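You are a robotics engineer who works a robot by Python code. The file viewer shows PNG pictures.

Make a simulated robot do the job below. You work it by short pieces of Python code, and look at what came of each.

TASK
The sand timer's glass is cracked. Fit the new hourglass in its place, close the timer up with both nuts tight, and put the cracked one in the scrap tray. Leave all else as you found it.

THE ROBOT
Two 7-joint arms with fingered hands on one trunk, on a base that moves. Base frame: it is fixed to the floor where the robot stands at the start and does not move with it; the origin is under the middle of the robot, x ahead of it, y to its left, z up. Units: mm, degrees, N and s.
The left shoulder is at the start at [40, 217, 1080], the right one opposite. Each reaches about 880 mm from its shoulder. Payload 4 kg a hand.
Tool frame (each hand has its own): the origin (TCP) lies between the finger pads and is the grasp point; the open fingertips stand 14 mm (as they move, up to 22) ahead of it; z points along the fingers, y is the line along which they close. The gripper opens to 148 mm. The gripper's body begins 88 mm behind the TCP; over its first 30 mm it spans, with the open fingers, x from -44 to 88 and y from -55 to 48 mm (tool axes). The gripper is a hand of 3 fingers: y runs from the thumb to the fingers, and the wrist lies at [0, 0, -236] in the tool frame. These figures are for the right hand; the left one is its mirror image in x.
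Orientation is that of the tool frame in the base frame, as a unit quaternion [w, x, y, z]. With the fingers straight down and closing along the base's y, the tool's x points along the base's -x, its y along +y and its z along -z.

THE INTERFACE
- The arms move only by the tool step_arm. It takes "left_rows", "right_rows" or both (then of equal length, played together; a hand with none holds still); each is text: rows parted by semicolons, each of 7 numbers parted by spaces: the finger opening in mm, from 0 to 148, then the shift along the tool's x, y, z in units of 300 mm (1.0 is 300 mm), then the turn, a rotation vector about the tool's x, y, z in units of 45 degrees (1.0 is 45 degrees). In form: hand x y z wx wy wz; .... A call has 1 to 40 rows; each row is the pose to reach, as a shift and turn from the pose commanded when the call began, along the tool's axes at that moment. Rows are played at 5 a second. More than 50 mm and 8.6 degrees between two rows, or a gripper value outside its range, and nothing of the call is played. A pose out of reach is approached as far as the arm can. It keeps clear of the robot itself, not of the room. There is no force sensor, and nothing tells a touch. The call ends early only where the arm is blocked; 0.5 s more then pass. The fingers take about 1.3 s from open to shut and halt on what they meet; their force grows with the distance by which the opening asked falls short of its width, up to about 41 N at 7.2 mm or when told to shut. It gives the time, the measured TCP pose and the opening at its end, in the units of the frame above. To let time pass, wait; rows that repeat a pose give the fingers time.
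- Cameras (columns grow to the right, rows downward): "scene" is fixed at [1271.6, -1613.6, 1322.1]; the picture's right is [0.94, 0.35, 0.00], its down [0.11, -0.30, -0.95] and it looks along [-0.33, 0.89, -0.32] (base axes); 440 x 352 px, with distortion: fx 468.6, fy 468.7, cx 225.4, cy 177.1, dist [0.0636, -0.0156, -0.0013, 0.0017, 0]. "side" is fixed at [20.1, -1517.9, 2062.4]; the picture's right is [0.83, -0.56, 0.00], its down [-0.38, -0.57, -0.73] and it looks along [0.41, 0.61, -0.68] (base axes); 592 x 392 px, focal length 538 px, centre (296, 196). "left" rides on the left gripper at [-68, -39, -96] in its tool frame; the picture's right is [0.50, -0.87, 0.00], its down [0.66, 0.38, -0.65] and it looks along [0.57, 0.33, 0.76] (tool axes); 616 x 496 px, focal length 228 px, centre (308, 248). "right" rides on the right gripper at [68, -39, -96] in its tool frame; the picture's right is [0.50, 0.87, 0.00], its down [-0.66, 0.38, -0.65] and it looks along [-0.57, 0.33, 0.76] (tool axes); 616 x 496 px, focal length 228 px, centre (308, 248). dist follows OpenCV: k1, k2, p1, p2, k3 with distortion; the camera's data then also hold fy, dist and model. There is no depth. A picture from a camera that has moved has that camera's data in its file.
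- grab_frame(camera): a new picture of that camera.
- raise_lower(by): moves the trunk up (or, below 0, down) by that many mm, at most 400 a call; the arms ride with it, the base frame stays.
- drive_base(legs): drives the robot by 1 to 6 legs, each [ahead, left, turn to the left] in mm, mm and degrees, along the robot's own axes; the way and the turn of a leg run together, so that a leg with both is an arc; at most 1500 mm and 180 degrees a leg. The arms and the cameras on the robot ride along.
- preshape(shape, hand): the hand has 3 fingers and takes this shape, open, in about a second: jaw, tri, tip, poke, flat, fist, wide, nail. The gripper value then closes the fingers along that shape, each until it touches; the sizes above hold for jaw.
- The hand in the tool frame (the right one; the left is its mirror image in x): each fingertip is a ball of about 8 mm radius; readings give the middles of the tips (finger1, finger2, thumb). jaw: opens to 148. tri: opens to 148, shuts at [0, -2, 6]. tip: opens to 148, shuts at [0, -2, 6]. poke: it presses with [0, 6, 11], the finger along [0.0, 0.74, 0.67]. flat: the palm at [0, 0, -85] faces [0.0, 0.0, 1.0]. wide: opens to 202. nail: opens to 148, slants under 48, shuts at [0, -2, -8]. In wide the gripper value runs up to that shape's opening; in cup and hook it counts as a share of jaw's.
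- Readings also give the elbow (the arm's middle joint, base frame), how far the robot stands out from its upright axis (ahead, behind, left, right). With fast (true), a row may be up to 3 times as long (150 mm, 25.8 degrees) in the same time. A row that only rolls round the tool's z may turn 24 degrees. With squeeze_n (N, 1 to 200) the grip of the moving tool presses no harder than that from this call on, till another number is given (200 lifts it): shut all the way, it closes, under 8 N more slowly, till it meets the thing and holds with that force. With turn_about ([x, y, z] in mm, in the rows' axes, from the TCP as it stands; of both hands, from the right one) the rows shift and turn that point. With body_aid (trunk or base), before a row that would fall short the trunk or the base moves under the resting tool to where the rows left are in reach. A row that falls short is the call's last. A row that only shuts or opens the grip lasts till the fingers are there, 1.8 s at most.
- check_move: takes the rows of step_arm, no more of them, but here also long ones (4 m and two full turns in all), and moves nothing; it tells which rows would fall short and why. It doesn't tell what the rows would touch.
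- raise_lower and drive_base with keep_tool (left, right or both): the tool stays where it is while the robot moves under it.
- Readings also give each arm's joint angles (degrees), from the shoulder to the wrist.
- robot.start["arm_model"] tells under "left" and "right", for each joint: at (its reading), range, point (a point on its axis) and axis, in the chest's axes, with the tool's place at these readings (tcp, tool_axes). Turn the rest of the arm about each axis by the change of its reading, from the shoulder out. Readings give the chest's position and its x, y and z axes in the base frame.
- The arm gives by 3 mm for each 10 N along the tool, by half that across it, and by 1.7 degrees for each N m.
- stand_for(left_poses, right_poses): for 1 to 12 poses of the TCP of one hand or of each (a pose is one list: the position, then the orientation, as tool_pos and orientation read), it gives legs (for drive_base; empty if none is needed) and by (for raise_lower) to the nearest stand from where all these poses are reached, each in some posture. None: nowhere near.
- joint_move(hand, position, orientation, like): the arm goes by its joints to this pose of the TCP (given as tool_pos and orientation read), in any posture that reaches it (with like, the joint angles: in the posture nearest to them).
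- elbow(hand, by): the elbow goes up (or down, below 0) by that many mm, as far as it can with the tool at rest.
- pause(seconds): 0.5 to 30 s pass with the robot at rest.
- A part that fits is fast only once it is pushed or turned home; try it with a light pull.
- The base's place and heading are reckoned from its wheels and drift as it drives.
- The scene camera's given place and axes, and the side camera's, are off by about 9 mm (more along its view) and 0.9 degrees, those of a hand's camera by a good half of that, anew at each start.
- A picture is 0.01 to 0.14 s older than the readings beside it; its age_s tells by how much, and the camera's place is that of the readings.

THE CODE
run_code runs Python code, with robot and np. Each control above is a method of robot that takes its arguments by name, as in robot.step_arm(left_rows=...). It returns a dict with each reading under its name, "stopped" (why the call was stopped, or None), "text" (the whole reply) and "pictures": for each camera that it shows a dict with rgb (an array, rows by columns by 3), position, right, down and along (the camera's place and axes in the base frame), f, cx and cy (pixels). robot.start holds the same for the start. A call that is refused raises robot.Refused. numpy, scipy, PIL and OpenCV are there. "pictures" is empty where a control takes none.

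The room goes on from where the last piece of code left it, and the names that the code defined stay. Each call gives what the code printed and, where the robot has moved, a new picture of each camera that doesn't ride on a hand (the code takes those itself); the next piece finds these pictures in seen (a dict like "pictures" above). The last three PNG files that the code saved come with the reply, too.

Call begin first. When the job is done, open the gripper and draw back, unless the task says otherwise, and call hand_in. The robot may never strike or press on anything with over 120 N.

Request:
begin()

```text
The code runs in /workdir/runs/start0.
t: 0.0
left_tool_pos: [540.0, 46.5, 1029.1]
left_orientation: [-0.001, 0.001, 1.0, 0.0]
left_grip_width: 147.9
left_shape: jaw
left_fingertips: [[-71.4, 40.6, 6.2], [70.7, 40.9, 6.4], [0.2, -82.3, 5.7]]
left_joint angles: [114.9, 13.2, -97.7, 73.1, -105.7, 117.2, -69.9]
left_elbow: [370.5, 272.5, 1228.8]
right_tool_pos: [390.8, -395.5, 1094.8]
right_orientation: [0.0, 0.001, 1.0, 0.002]
right_grip_width: 148.1
right_shape: jaw
right_fingertips: [[71.2, 40.5, 5.9], [-70.3, 41.8, 5.5], [-0.5, -82.5, 6.1]]
right_joint angles: [-9.6, 137.6, 14.4, 100.0, -74.4, 99.5, 76.9]
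right_elbow: [117.1, -457.8, 1346.4]
trunk travel left (down, up): [-250.0, 256.0]
robot x, y, heading: [-2.4, 0.8, 0.1]
stands out: [634.0, 276.0, 341.0, 536.0]
chest position: [5.5, -1.5, 1079.2]
chest axes: [[1.0, 0.0, -0.0041], [0.0, 1.0, 0.0014], [0.0041, -0.0014, 1.0]]
at 0 s; pictures: scene, side
```

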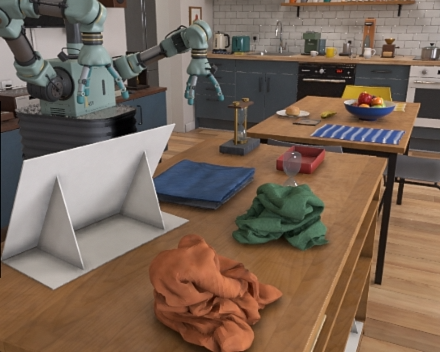

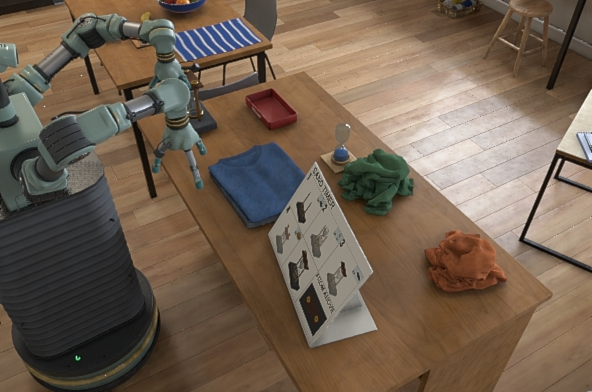

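```python
import numpy as np, cv2, json
from PIL import Image
def save(p,name,s=2):
    im=Image.fromarray(p['rgb']); im=im.resize((im.width*s,im.height*s),Image.LANCZOS); im.save(name)
P={}
for c in ['left','right','side']:
    r=robot.grab_frame(camera=c); P[c]=r['pictures'][c]; save(P[c],c+'.png')
    print({k:v for k,v in P[c].items() if k!='rgb'})
print(robot.start.keys()); print(robot.start['arm_model'])
print(r['text'])
```

```text
{'position': array([ 606.5,    7.1, 1125.3]), 'right': array([-4.992e-01, -8.665e-01,  5.000e-04]), 'down': array([-0.6544,  0.3774,  0.6553]), 'along': array([-0.5679,  0.3267, -0.7554]), 'f': 228.2, 'cx': 308.0, 'cy': 248.0, 'age_s': 0.028}
{'position': array([ 322.8, -435.9, 1191.4]), 'right': array([-0.5009,  0.8655,  0.0022]), 'down': array([0.6555, 0.3777, 0.6539]), 'along': array([ 0.5651,  0.3291, -0.7565]), 'f': 228.2, 'cx': 308.0, 'cy': 248.0, 'age_s': 0.019}
{'position': array([   20.1, -1517.9,  2062.4]), 'right': array([ 0.8318, -0.5551,  0.    ]), 'down': array([-0.3774, -0.5655, -0.7333]), 'along': array([ 0.407 ,  0.61  , -0.6799]), 'f': 538.5, 'cx': 296.0, 'cy': 196.0, 'age_s': 0.023}
dict_keys(['stopped', 'text', 't', 'left_tool_pos', 'left_orientation', 'left_grip_width', 'left_shape', 'left_fingertips', 'left_joint angles', 'left_elbow', 'right_tool_pos', 'right_orientation', 'right_grip_width', 'right_shape', 'right_fingertips', 'right_joint angles', 'right_elbow', 'trunk travel left (down, up)', 'robot x, y, heading', 'stands out', 'chest position', 'chest axes', 'pictures', 'arm_model'])
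{'left': {'at': [114.95, 13.24, -97.72, 73.12, -105.73, 117.17, -69.94], 'range': [[-66.0, 170.0], [-23.0, 147.0], [-147.0, 147.0], [2.0, 144.0], [-164.0, 164.0], [-164.0, 164.0], [-172.0, 172.0]], 'point': [[35.6, 147.9, 0.8], [35.6, 218.0, 0.7], [132.1, 243.2, 46.0], [365.2, 272.9, 151.1], [433.3, 211.8, 171.9], [529.1, 50.0, 190.3], [529.5, 49.9, 135.3]], 'axis': [[0.0, -1.0, 0.0014], [-0.4255, 0.0012, 0.905], [-0.8809, -0.2296, -0.4139], [0.3938, 0.1295, -0.91], [-0.507, 0.8564, -0.0975], [0.293, 0.8145, 0.5007], [-0.0072, 0.0019, 1.0]], 'slides': [False, False, False, False, False, False, False], 'tcp': [530.8, 49.6, -45.3], 'tool_axes': [[-1.0, -0.0005, -0.0072], [-0.0005, 1.0, -0.0019], [0.0072, -0.0019, -1.0]]}, 'right': {'at': [-9.6, 137.55, 14.42, 100.02, -74.35, 99.51, 76.94], 'range': [[-66.0, 170.0], [-23.0, 147.0], [-147.0, 147.0], [2.0, 144.0], [-164.0, 164.0], [-164.0, 164.0], [-172.0, 172.0]], 'point': [[35.6, -144.9, 1.2], [35.6, -215.1, 1.3], [48.8, -288.9, 81.1], [109.0, -455.7, 267.7], [201.9, -448.2, 278.8], [380.8, -391.8, 256.3], [381.2, -391.9, 201.3]], 'axis': [[0.0, -1.0, 0.0014], [-0.9867, 0.0002, 0.1628], [0.1201, -0.6739, 0.729], [-0.1393, 0.7156, 0.6845], [0.947, 0.2983, -0.119], [0.1999, 0.843, -0.4994], [0.008, -0.0009, -1.0]], 'slides': [False, False, False, False, False, False, False], 'tcp': [382.7, -392.1, 20.6], 'tool_axes': [[-1.0, 0.0003, -0.008], [0.0003, 1.0, -0.0009], [0.008, -0.0009, -1.0]]}}
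taken
at 0 s; pictures: left.png, right.png, side.png
```

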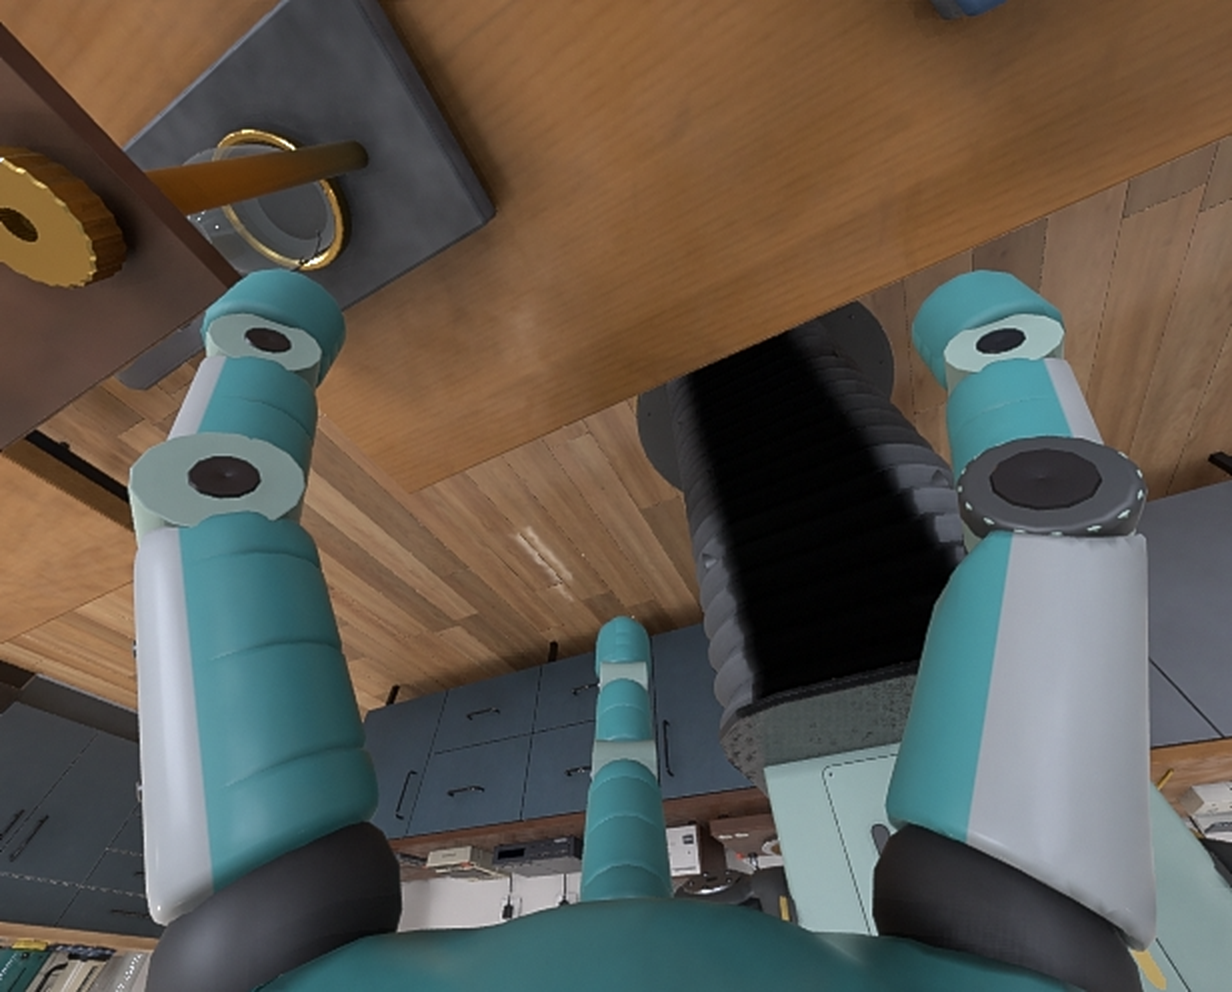

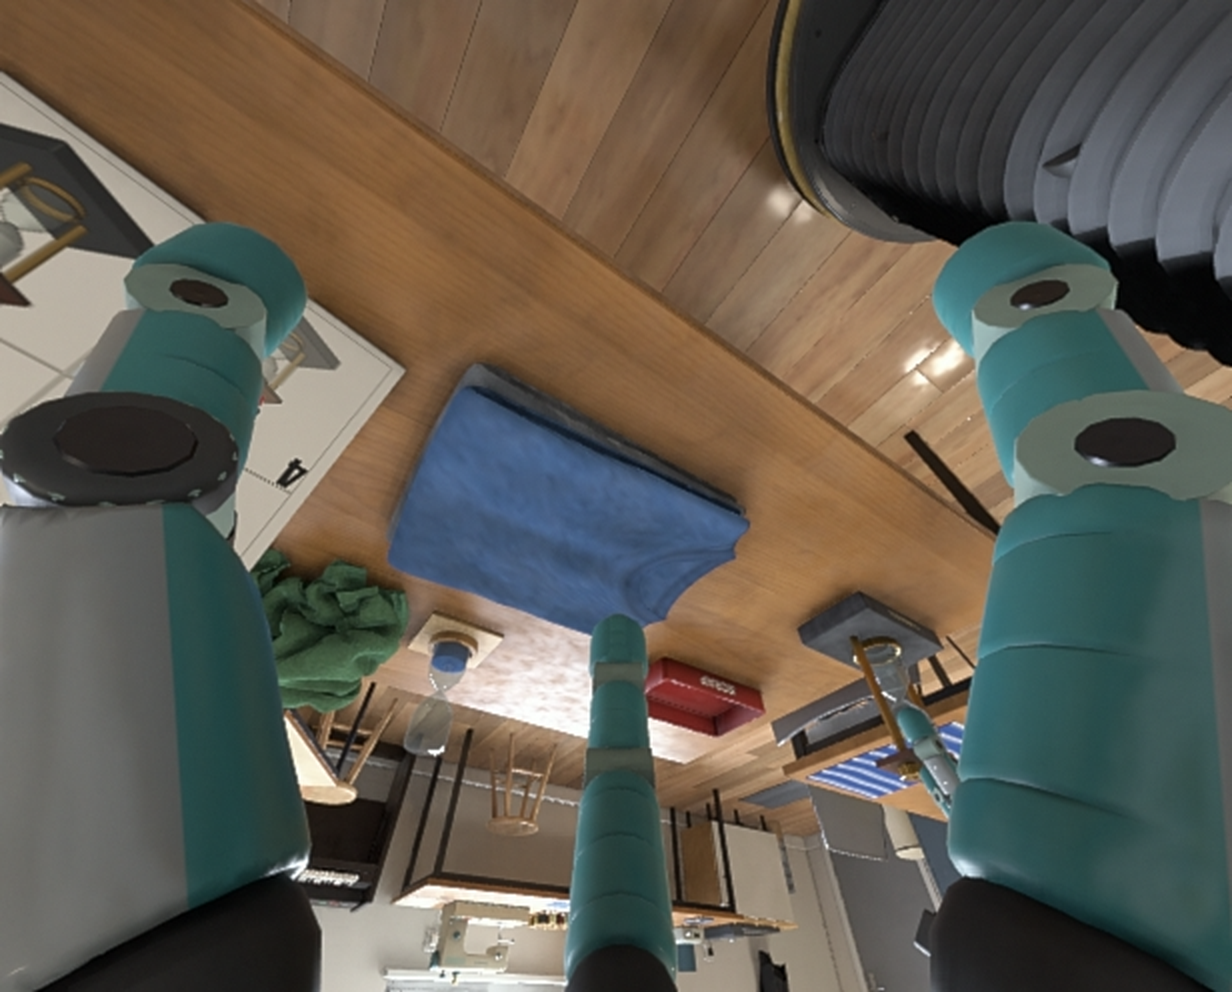

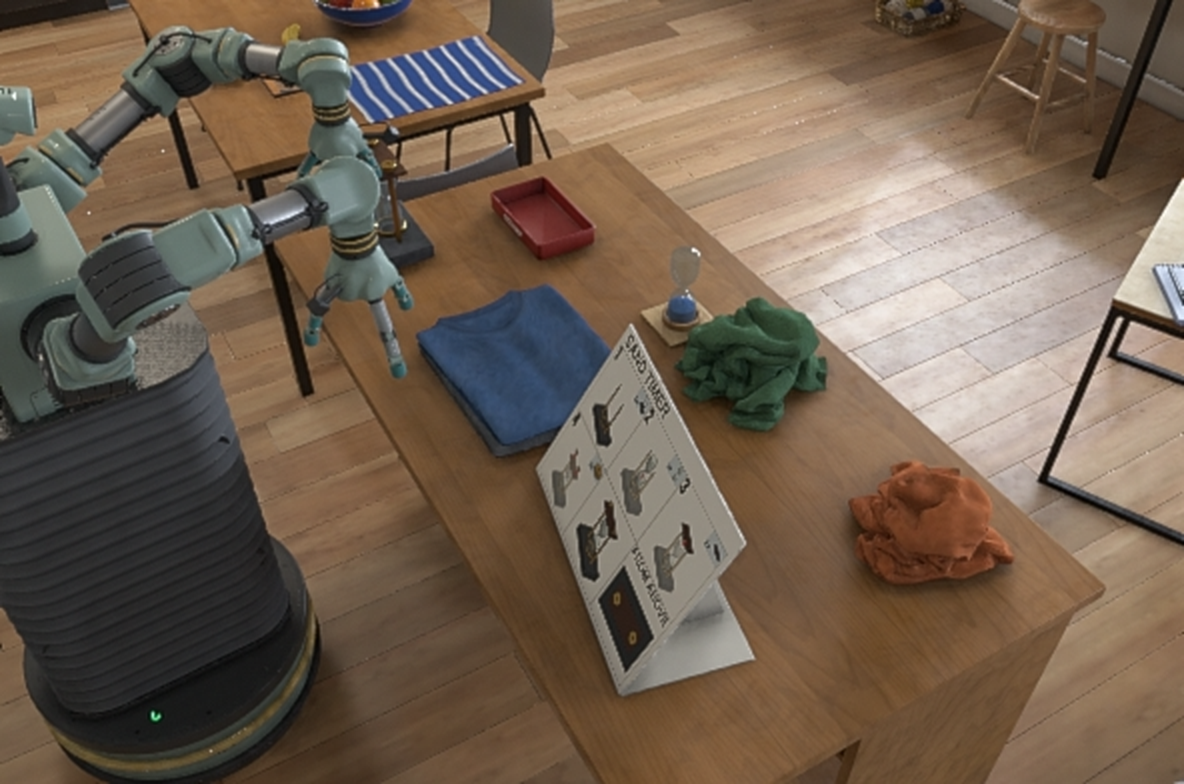

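```python
from scipy.spatial.transform import Rotation as Rot
def q2R(q): return Rot.from_quat([q[1],q[2],q[3],q[0]]).as_matrix()
def R2q(R):
    q=Rot.from_matrix(R).as_quat(); return [float(q[3]),float(q[0]),float(q[1]),float(q[2])]
def ray(p,u,v):
    if 'dist' in p:
        K=np.array([[p['f'],0,p['cx']],[0,p.get('fy',p['f']),p['cy']],[0,0,1]])
        x,y=cv2.undistortPoints(np.array([[[u,v]]],float),K,np.array(p['dist'],float))[0,0]
    else:
        x=(u-p['cx'])/p['f']; y=(v-p['cy'])/p['f']
    d=np.array(p['right'])*x+np.array(p['down'])*y+np.array(p['along'])
    return np.array(p['position'],float), d/np.linalg.norm(d)
def tri(obs):
    A=np.zeros((3,3));b=np.zeros(3);rs=[]
    for p,u,v in obs:
        o,d=ray(p,u,v);M=np.eye(3)-np.outer(d,d);A+=M;b+=M@o;rs.append((o,M))
    X=np.linalg.solve(A,b)
    return X.round(1),[round(float(np.linalg.norm(M@(X-o))),1) for o,M in rs]
def onz(p,u,v,z):
    o,d=ray(p,u,v);return (o+d*(z-o[2])/d[2]).round(1)
def proj(p,X):
    d=np.array(X,float)-p['position'];z=d@p['along']
    return np.array([p['cx']+p['f']*(d@p['right'])/z,p['cy']+p['f']*(d@p['down'])/z])
P['scene']=robot.start['pictures']['scene']
print({k:v for k,v in P['scene'].items() if k!='rgb'})
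save(P['scene'],'scene.png',3)
print('shirt near-left',tri([(P['side'],416/2,335/2),(P['right'],749/2,522/2)]))
print('shirt near-right',tri([(P['side'],499/2,455/2),(P['right'],474/2,364/2)]))
print('hg top',tri([(P['side'],686/2,250/2),(P['right'],425/2,748/2)]))
print('hg pad',tri([(P['side'],641/2,313/2),(P['right'],503/2,635/2)]))
print('table corner',tri([(P['side'],608/2,143/2),(P['right'],684/2,763/2)]))
print('base corner',tri([(P['left'],495/2,212/2),(P['right'],860/2,594/2)]))
print('nut',tri([(P['left'],20/2,220/2),(P['right'],908/2,772/2)]))
```

```text
{'position': array([ 1271.6, -1613.6,  1322.1]), 'right': array([0.9364, 0.3509, 0.    ]), 'down': array([ 0.1113, -0.2971, -0.9483]), 'along': array([-0.3327,  0.888 , -0.3173]), 'f': 468.6, 'cx': 225.4, 'cy': 177.1, 'fy': 468.7, 'dist': array([ 0.0636, -0.0156, -0.0013,  0.0017,  0.    ]), 'model': 'radial', 'age_s': 0.055}
shirt near-left (array([ 577.4, -104.9,  810.4]), [11.9, 11.9])
shirt near-right (array([ 543.2, -453.9,  823.9]), [12.4, 12.4])
hg top (array([1015.7, -324.4,  957. ]), [8.4, 8.4])
hg pad (array([ 965.2, -265.7,  797.9]), [9.7, 9.7])
table corner (array([1293.1,  320.2,  778.4]), [2.8, 2.8])
base corner (array([594.9,  95.9, 814.2]), [4.8, 4.8])
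nut (array([ 655.2,  136.7, 1005.3]), [1.8, 1.8])
at 0 s; pictures: scene.png
```

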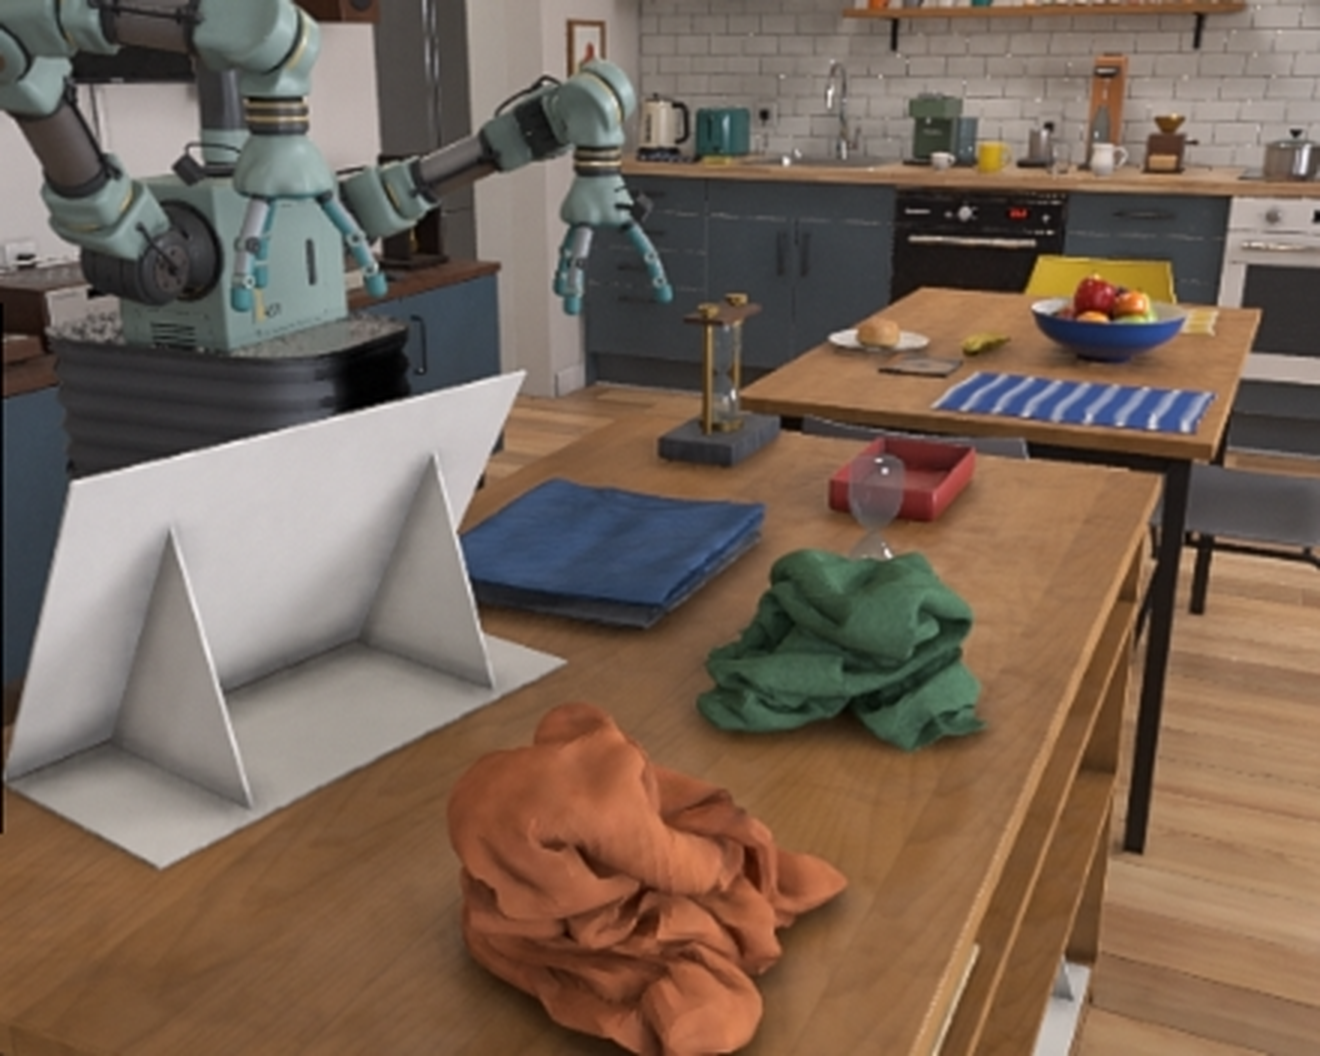

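```python
S={'last':robot.start}
CMD={}
GR={'left':148.,'right':148.}
def meas(h,r=None):
    r=r or S['last']
    return np.array(r[h+'_tool_pos'],float), q2R(r[h+'_orientation'])
def sync(h): CMD[h]=meas(h)
sync('left');sync('right')
def upd(r):
    if 'left_tool_pos' in r: S['last']=r
    return r
def rep(h,r=None):
    r=r or S['last']
    p,R=meas(h,r)
    e=''
    if h in CMD:
        e=' err %s rot %.1f'%((p-CMD[h][0]).round(1),np.degrees(Rot.from_matrix(CMD[h][1].T@R).magnitude()))
    print(h,'t',r['t'],'pos',p,'q',r[h+'_orientation'],'grip',r[h+'_grip_width'],e,'J',r[h+'_joint angles'],'stopped:',r['stopped'])
def mkrows(h,poses):
    p0,R0=CMD[h];out=[]
    for g,p,R in poses:
        s=R0.T@(np.array(p,float)-p0)/300;w=Rot.from_matrix(R0.T@R).as_rotvec(degrees=True)/45
        out.append('%.2f %.5f %.5f %.5f %.5f %.5f %.5f'%(g,*s,*w))
    return ';'.join(out)
def interp(p0,R0,p1,R1,g,step=30,astep=7,n=None):
    rv=Rot.from_matrix(R0.T@R1).as_rotvec()
    if n is None: n=max(1,int(np.ceil(max(np.linalg.norm(p1-p0)/step,np.degrees(np.linalg.norm(rv))/astep))))
    return [(g,p0+(p1-p0)*i/n,R0@Rot.from_rotvec(rv*i/n).as_matrix()) for i in range(1,n+1)]
def play(h,poses,verbose=True,**kw):
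    for i in range(0,len(poses),40):
        ch=poses[i:i+40]
        r=upd(robot.step_arm(**{h+'_rows':mkrows(h,ch)},**kw))
        CMD[h]=(np.array(ch[-1][1],float),ch[-1][2]);GR[h]=ch[-1][0]
        p,R=meas(h)
        if r['stopped'] or np.linalg.norm(p-CMD[h][0])>8:
            print('!!',r['text'][:700]); rep(h); 
            if r['stopped']: sync(h)
            return r
    if verbose: rep(h)
    return r
def goto(h,p=None,R=None,g=None,step=30,astep=7,verbose=True,**kw):
    p0,R0=CMD[h]
    p=p0 if p is None else np.array(p,float);R=R0 if R is None else R;g=GR[h] if g is None else g
    return play(h,interp(p0,R0,p,R,g,step,astep),verbose,**kw)
def rel(h,d,**kw): return goto(h,CMD[h][0]+np.array(d,float),**kw)
def chk(h,p,R):
    p0,R0=CMD[h]
    r=robot.check_move(**{h+'_rows':mkrows(h,interp(p0,R0,np.array(p,float),R,GR[h],40,8)[-40:])}); print(r['text'][:600]); return r
def Rz(a): return Rot.from_euler('z',a,degrees=True).as_matrix()
def Rx(a): return Rot.from_euler('x',a,degrees=True).as_matrix()
def Ry(a): return Rot.from_euler('y',a,degrees=True).as_matrix()
DOWN=np.diag([-1.,1,-1])
def snap(c,name=None,s=2):
    p=robot.grab_frame(camera=c)['pictures'][c]
    if name: P[name]=p; save(p,name+'.png',s)
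    return p
r=rel('left',[0,0,100])
print(r['text'])
for nm,(u,v) in dict(bl=(537,470),br=(620,695),tray1=(492,195),tray2=(541,178),tray3=(594,228),tray4=(541,248),tn=(400,430),tf=(1103,590)).items(): print(nm,onz(P['side'],u/2,v/2,790))
print(tri([(P['side'],631/2,324/2),(P['scene'],525/3,372/3)]),tri([(P['side'],745/2,543/2),(P['scene'],72/3,484/3)]))
```

```text
left t 2.2 pos [ 536.9   46.7 1129.6] q [-0.001, 0.001, 1.0, 0.001] grip 147.9  err [-3.1  0.2  0.5] rot 0.1 J [126.1, 7.6, -103.1, 57.3, -102.2, 129.1, -86.9] stopped: None
t: 2.2
left_tool_pos: [536.9, 46.7, 1129.6]
left_orientation: [-0.001, 0.001, 1.0, 0.001]
left_grip_width: 147.9
left_shape: jaw
left_fingertips: [[-71.4, 40.6, 6.2], [70.7, 40.9, 6.4], [0.2, -82.3, 5.7]]
left_joint angles: [126.1, 7.6, -103.1, 57.3, -102.2, 129.1, -86.9]
left_elbow: [338.4, 234.0, 1290.0]
right_tool_pos: [390.7, -395.4, 1094.4]
right_orientation: [-0.001, 0.001, 1.0, 0.002]
right_grip_width: 148.1
right_shape: jaw
right_fingertips: [[71.2, 40.5, 5.9], [-70.3, 41.8, 5.5], [-0.5, -82.5, 6.1]]
right_joint angles: [-9.7, 137.5, 14.4, 100.0, -74.3, 99.5, 76.9]
right_elbow: [117.1, -457.8, 1346.4]
left joints allow a turn about the tool's z of: [80.0, -280.0]
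trunk travel left (down, up): [-250.0, 256.0]
robot x, y, heading: [-2.4, 0.8, 0.1]
stands out: [632.0, 276.0, 310.0, 537.0]
chest position: [5.4, -1.6, 1079.2]
chest axes: [[1.0, 0.0, -0.004], [0.0, 1.0, 0.0014], [0.004, -0.0014, 1.0]]
bl [ 605.4 -480.9  790. ]
br [ 483.1 -891.2  790. ]
tray1 [949.9 265.6 790. ]
tray2 [1074.3  265.3  790. ]
tray3 [1063.6   38.5  790. ]
tray4 [934.3  38.9 790. ]
tn [ 462.5 -275.7  790. ]
tf [ 1163.8 -1138.9   790. ]
(array([ 735.9, -545.4, 1072.2]), [4.5, 4.5]) (array([ 618. , -946.3, 1068.8]), [1.9, 1.9])
at 2 s; pictures: scene, side
```

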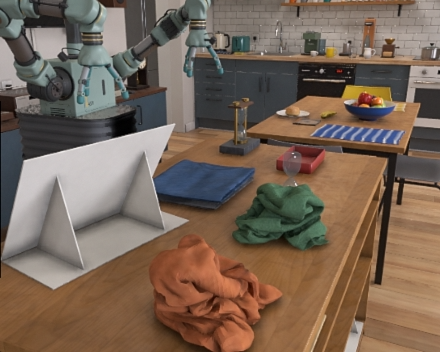

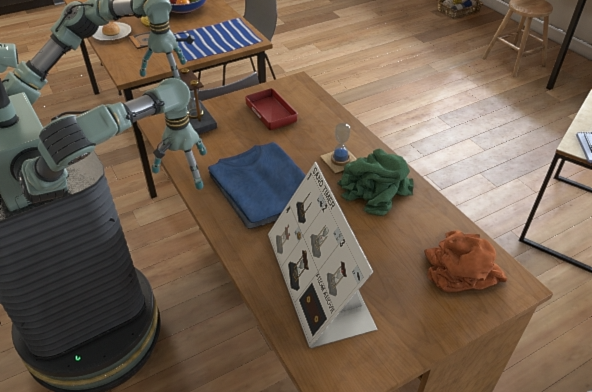

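```python
CAM={'left':(np.array([-68,-39,-96.]),),'right':(np.array([68,-39,-96.]),)}
for h in ['left','right']:
    p,R=meas(h,robot.start); c=P[h]
    CAM[h]=(R.T@(c['position']-p), R.T@np.c_[c['right'],c['down'],c['along']])
    print(h,CAM[h])
def lookpose(h,cp,tg,up=(0,0,1)):
    cp=np.array(cp,float);a=np.array(tg,float)-cp;a/=np.linalg.norm(a)
    d=np.array(up,float);d-=a*(d@a);d/=np.linalg.norm(d);rr=np.cross(d,a)
    R=np.c_[rr,d,a]@CAM[h][1].T
    U,_,V=np.linalg.svd(R);R=U@V
    return cp-R@CAM[h][0],R
pp,RR=lookpose('right',[300,-630,1100],[610,-716,1010])
print(pp,RR.round(2)); r=chk('right',pp,RR)
```

```text
left (array([-66.38613423, -39.26711387, -96.33288613]), array([[ 4.97466007e-01,  6.56462778e-01,  5.67040330e-01],
       [-8.67496666e-01,  3.76089137e-01,  3.25565060e-01],
       [ 4.96666007e-04, -6.53989137e-01,  7.56534940e-01]]))
right (array([ 67.9194508 , -40.14919725, -96.76109839]), array([[ 0.50263   , -0.65474068, -0.5644437 ],
       [ 0.86449835,  0.3816228 ,  0.32720092],
       [ 0.00126   , -0.65238135,  0.7578126 ]]))
[ 415.13253316 -661.22869008 1063.16267215] [[-0.56  0.63  0.53]
 [ 0.68  0.72 -0.15]
 [-0.48  0.28 -0.83]]
every row is in reach
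right fingertips at the last pose, as now bent (base frame): [[405.0, -583.0, 1038.0], [484.0, -679.0, 1106.0], [367.0, -720.0, 1038.0]]
at 2 s; pictures: scene, side
```

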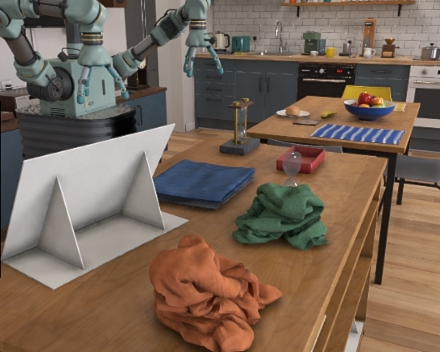

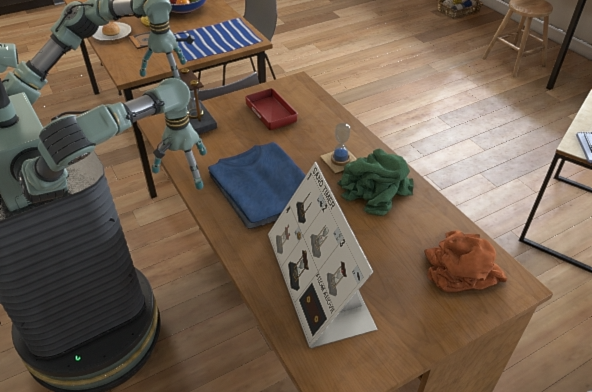

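```python
pp,RR=lookpose('right',[350,-645,1050],[610,-716,1000])
goto('right',pp,RR)
p=snap('right'); P['board']=p
Image.fromarray(p['rgb'][::-1,::-1]).resize((616*2,496*2),Image.LANCZOS).save('board.png')
```

```text
right t 5.6 pos [ 468.5 -675.7 1027. ] q [0.331, 0.363, 0.87, 0.043] grip 148.1  err [0.5 0.8 3. ] rot 0.3 J [11.6, 103.1, -3.9, 84.2, -103.9, 71.0, 110.3] stopped: None
at 6 s; pictures: scene, side, board.png
```

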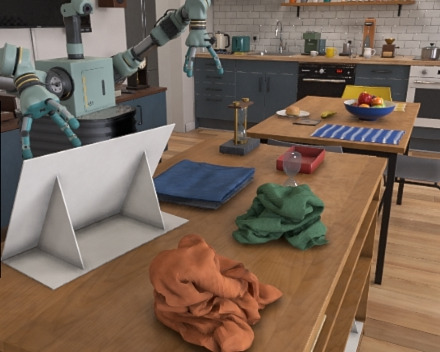

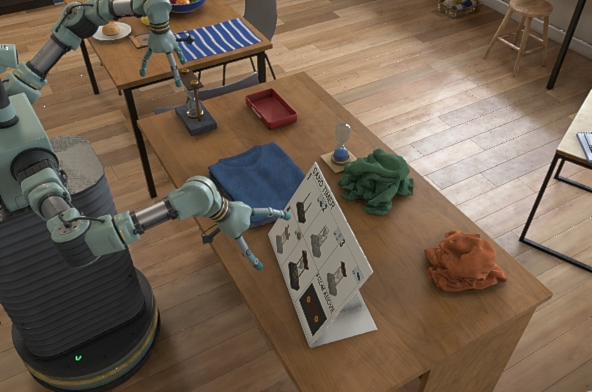

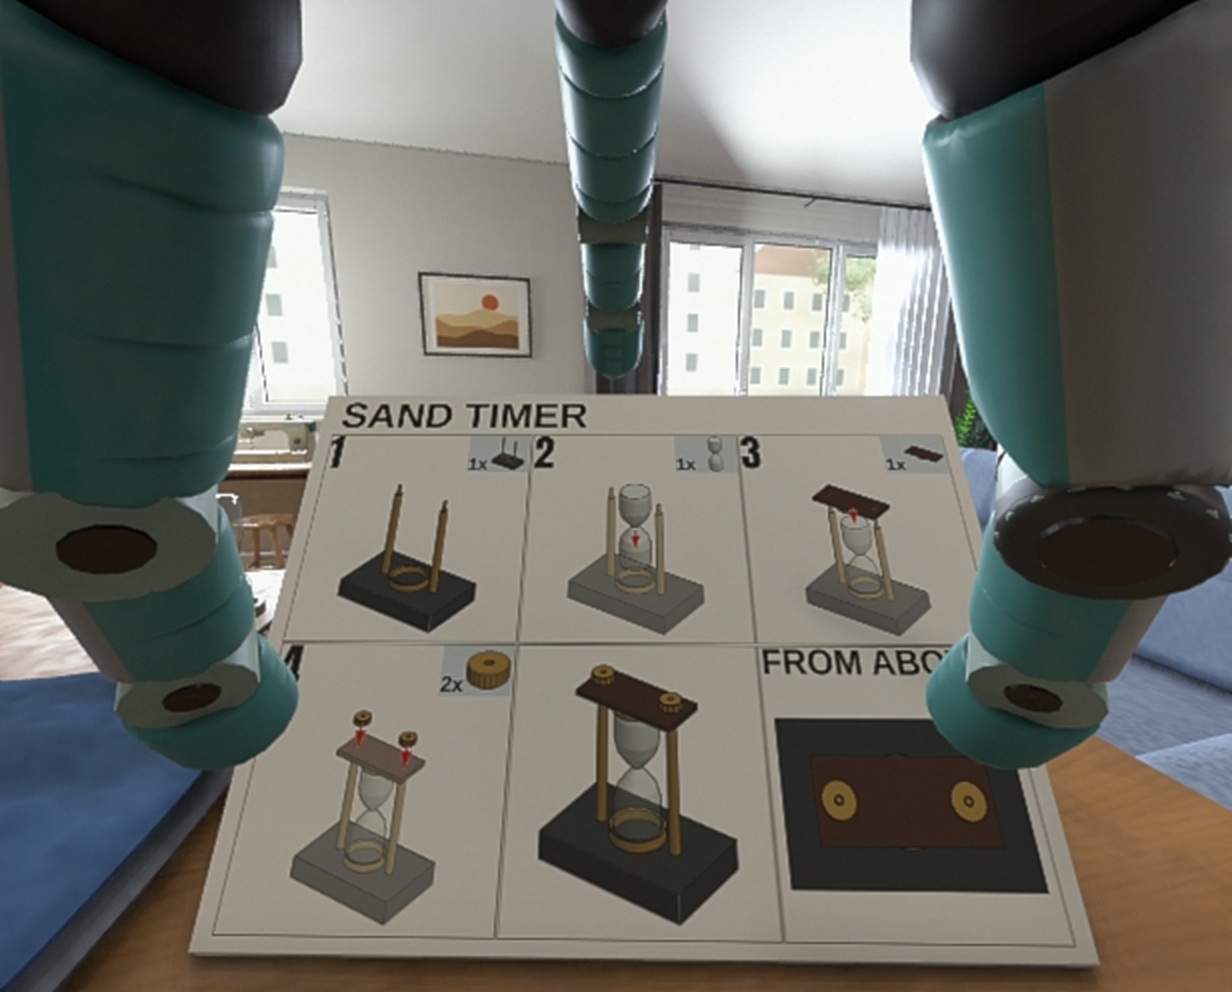

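```python
im=Image.fromarray(P['board']['rgb'][::-1,::-1]).crop((100,195,550,480)); im.resize((450*3,285*3),Image.BICUBIC).save('boardz.png')
goto('right',[400,-400,1120],DOWN)
p=snap('left','l1')
```

```text
right t 8.8 pos [ 398.4 -398.8 1121.5] q [-0.001, -0.002, 1.0, -0.003] grip 148.1  err [-1.6  1.2  1.5] rot 0.4 J [-11.6, 136.8, 20.1, 94.4, -79.5, 108.5, 72.6] stopped: None
at 9 s; pictures: scene, side, boardz.png, l1.png
```

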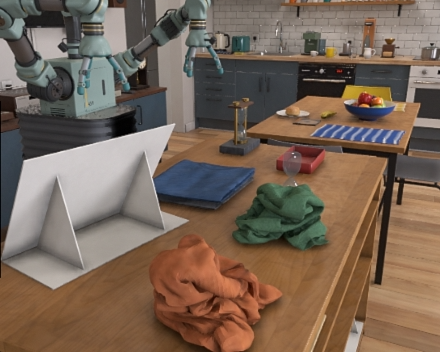

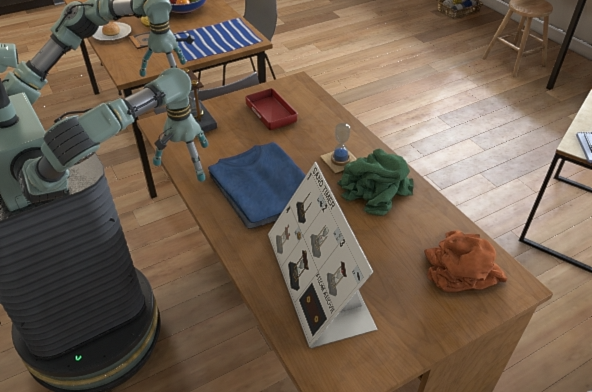

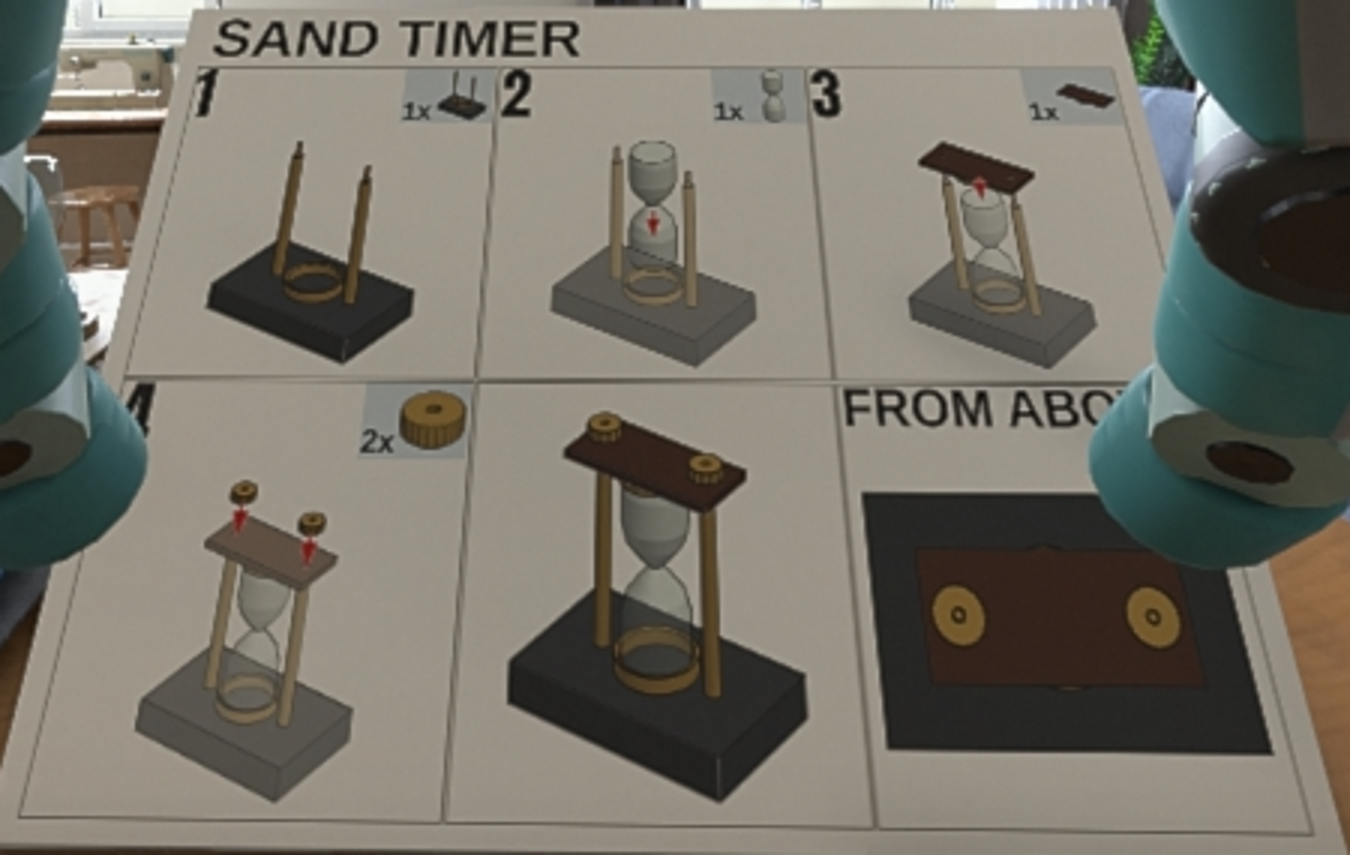

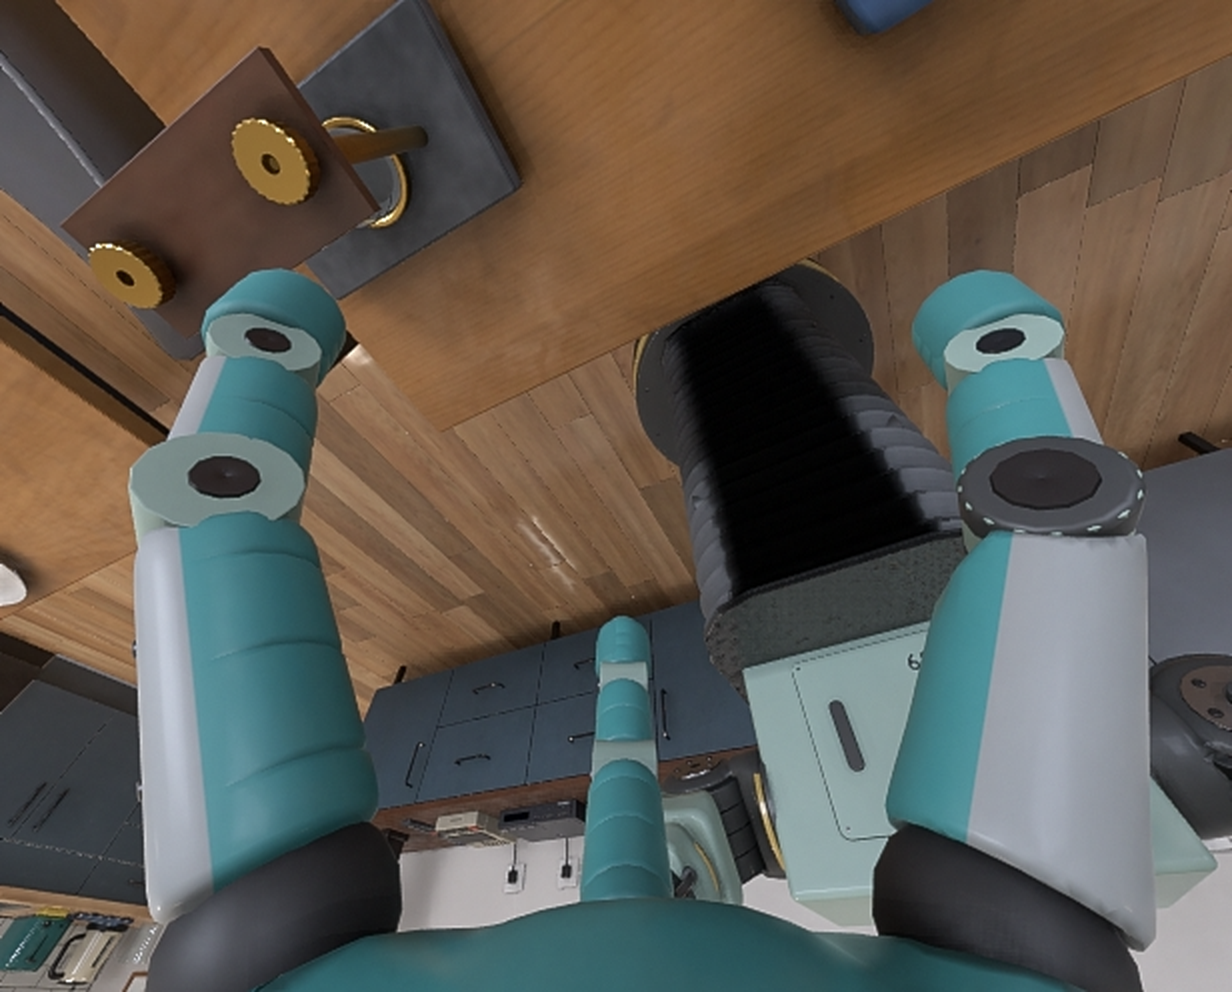

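```python
for u,v in [(240,0),(600,255),(990,535)]: print(onz(P['right'],u/2,v/2,788))
for u,v in [(441,431),(800,262),(1230,60)]: print(onz(P['l1'],u/2,v/2,788))
print('nutA',tri([(P['left'],17/2,222/2),(P['l1'],271/2,164/2)]))
print('base c',tri([(P['left'],495/2,212/2),(P['l1'],520/2,186/2)]))
print('table c',tri([(P['left'],413/2,491/2),(P['l1'],441/2,431/2)]))
print(onz(P['l1'],125/2,277/2,1005),onz(P['l1'],271/2,164/2,1005))
for pz in [([655,137,1000],[0,0,1,0]),([1010,-325,900],R2q(Ry(-80)@DOWN))]:
    print(robot.stand_for(right_poses=[list(pz[0])+list(pz[1])])['text'])
    print(robot.stand_for(left_poses=[list(pz[0])+list(pz[1])])['text'])
```

```text
[ 395.7 -654.1  788. ]
[ 409.4 -399.5  788. ]
[444.4 182.1 788. ]
[459.5 321.  788. ]
[431.4 -78.2 788. ]
[ 410.4 -371.5  788. ]
nutA (array([ 655.8,  133.5, 1007.8]), [0.2, 0.2])
base c (array([598.5, 101. , 785.9]), [0.3, 0.3])
table c (array([459.2, 318.3, 790.8]), [1.4, 1.4])
[ 664.  231. 1005.] [ 656.6  135.  1005. ]
legs: [[150.0, 225.0, 0.0]]
by: 0.0
legs: [[150.0, 0.0, 0.0]]
by: 0.0
legs: [[225.0, -75.0, 0.0]]
by: -100.0
legs: [[225.0, -300.0, 0.0], [0.0, 0.0, -15.0]]
by: -100.0
at 9 s; pictures: scene, side
```

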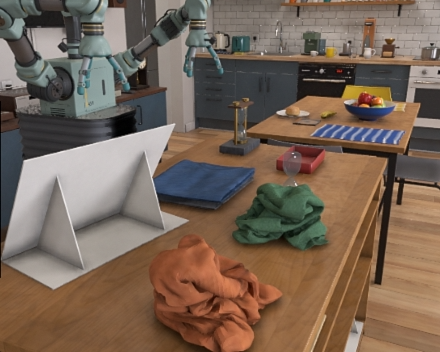

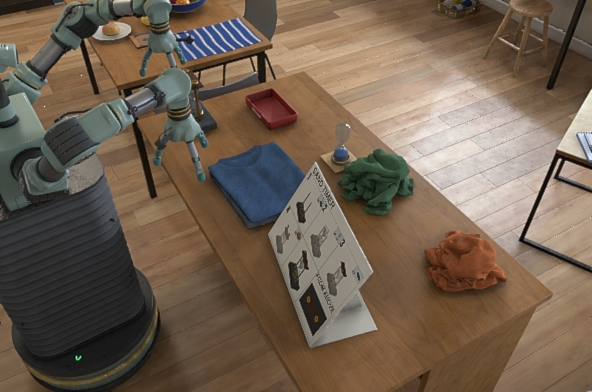

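```python
print(tri([(P['left'],724/2,722/2),(P['l1'],708/2,622/2)]))
print(tri([(P['left'],800/2,690/2),(P['l1'],800/2,575/2)]))
pp,RR=lookpose('right',[330,-400,1216],[150,0,900],up=(0,0,1))
print(pp,RR.round(2))
p=snap('right','r1')
im=Image.fromarray(seen['side']['rgb']).resize((592*2,392*2),Image.LANCZOS)
from PIL import ImageDraw
d=ImageDraw.Draw(im)
for z in [790,950]:
  for x in [150,200,250]:
    a=proj(P['side'],[x,-200,z])*2;b=proj(P['side'],[x,200,z])*2
    d.line([*a,*b],fill='red' if z==790 else 'yellow')
im.save('ov.png')
```

```text
(array([201.4, 130.7, 952.6]), [0.2, 0.2])
(array([276.5,  37.3, 980.4]), [13.7, 13.7])
[ 288.62063773 -309.71612352 1140.34096203] [[-0.11 -0.99 -0.1 ]
 [-0.97  0.09  0.21]
 [-0.2   0.12 -0.97]]
at 9 s; pictures: r1.png, ov.png
```

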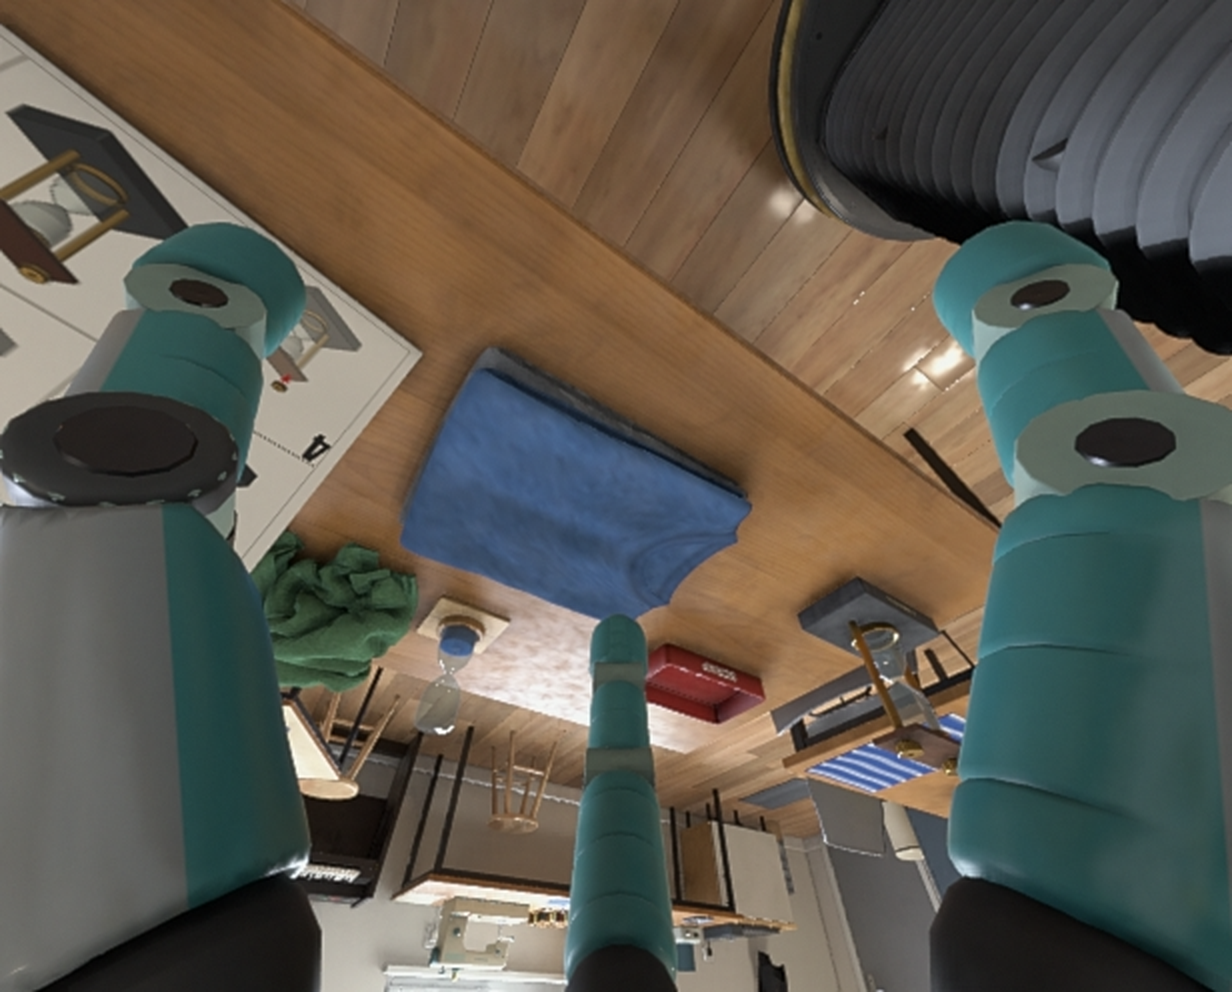

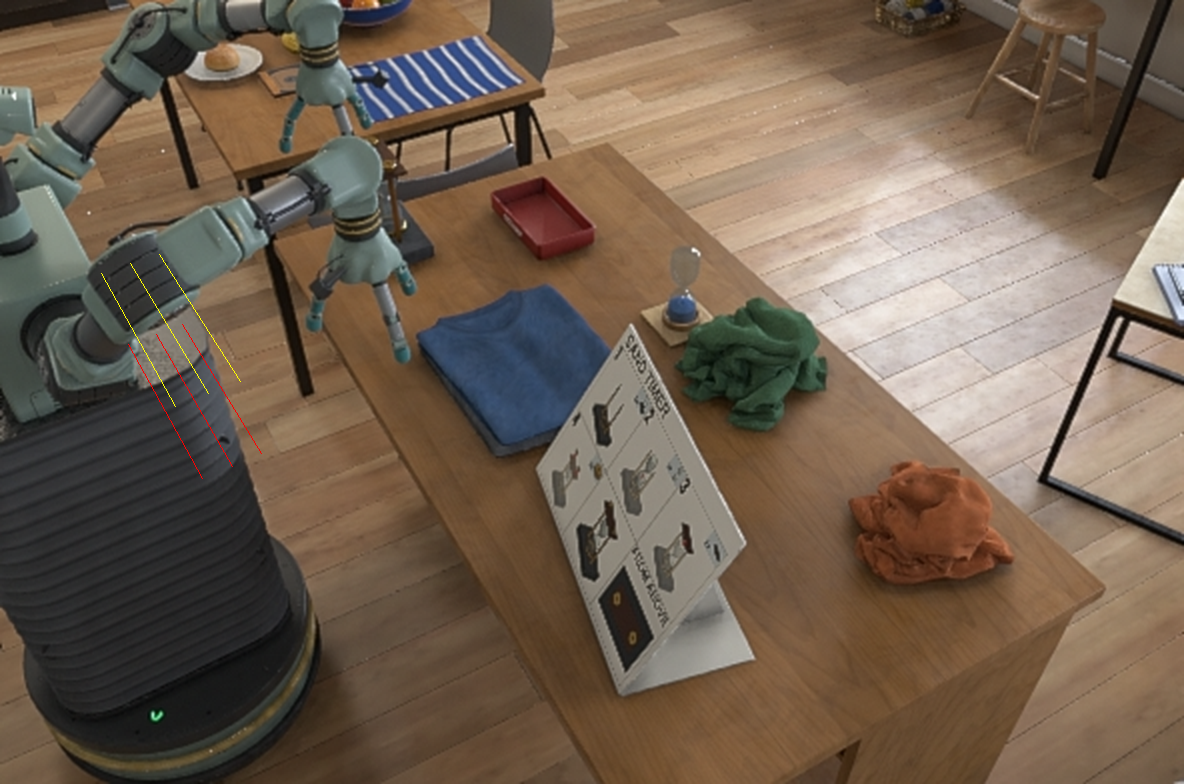

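```python
r=upd(robot.raise_lower(by=140)); sync('left');sync('right'); rep('left');rep('right')
r=upd(robot.drive_base(legs=[[0,0,86]])); sync('left');sync('right'); print(r['text'])
p=snap('right','r2')
```

```text
left t 11.2 pos [ 537.9   45.6 1268.2] q [-0.001, 0.001, 1.0, 0.001] grip 147.9  err [0. 0. 0.] rot 0.0 J [125.8, 7.7, -102.6, 57.5, -102.9, 129.5, -86.9] stopped: None
right t 11.2 pos [ 399.9 -398.8 1260.1] q [-0.002, -0.001, 1.0, -0.002] grip 148.1  err [0. 0. 0.] rot 0.0 J [-11.8, 136.4, 20.5, 94.4, -80.0, 108.8, 72.7] stopped: None
t: 15.2
left_tool_pos: [-21.9, 538.8, 1270.4]
left_orientation: [-0.001, -0.69, 0.724, 0.0]
left_grip_width: 147.9
left_shape: jaw
left_fingertips: [[-71.4, 40.6, 6.2], [70.7, 40.9, 6.4], [0.2, -82.3, 5.7]]
left_joint angles: [125.9, 7.7, -102.5, 57.5, -102.9, 129.6, -86.9]
left_elbow: [-219.7, 352.8, 1431.2]
right_tool_pos: [418.0, 380.3, 1260.8]
right_orientation: [0.0, -0.691, 0.723, -0.003]
right_grip_width: 148.1
right_shape: jaw
right_fingertips: [[71.2, 40.5, 5.9], [-70.3, 41.8, 5.5], [-0.5, -82.5, 6.1]]
right_joint angles: [-11.7, 136.5, 20.5, 94.3, -80.0, 108.9, 72.6]
right_elbow: [466.2, 103.7, 1481.6]
trunk travel left (down, up): [-390.0, 116.0]
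robot x, y, heading: [0.1, -0.0, 87.2]
stands out: [632.0, 276.0, 311.0, 539.0]
chest position: [1.5, 3.8, 1218.4]
chest axes: [[0.0478, 0.9988, -0.0042], [-0.9989, 0.0478, 0.001], [0.0012, 0.0042, 1.0]]
at 15 s; pictures: scene, side, r2.png
```

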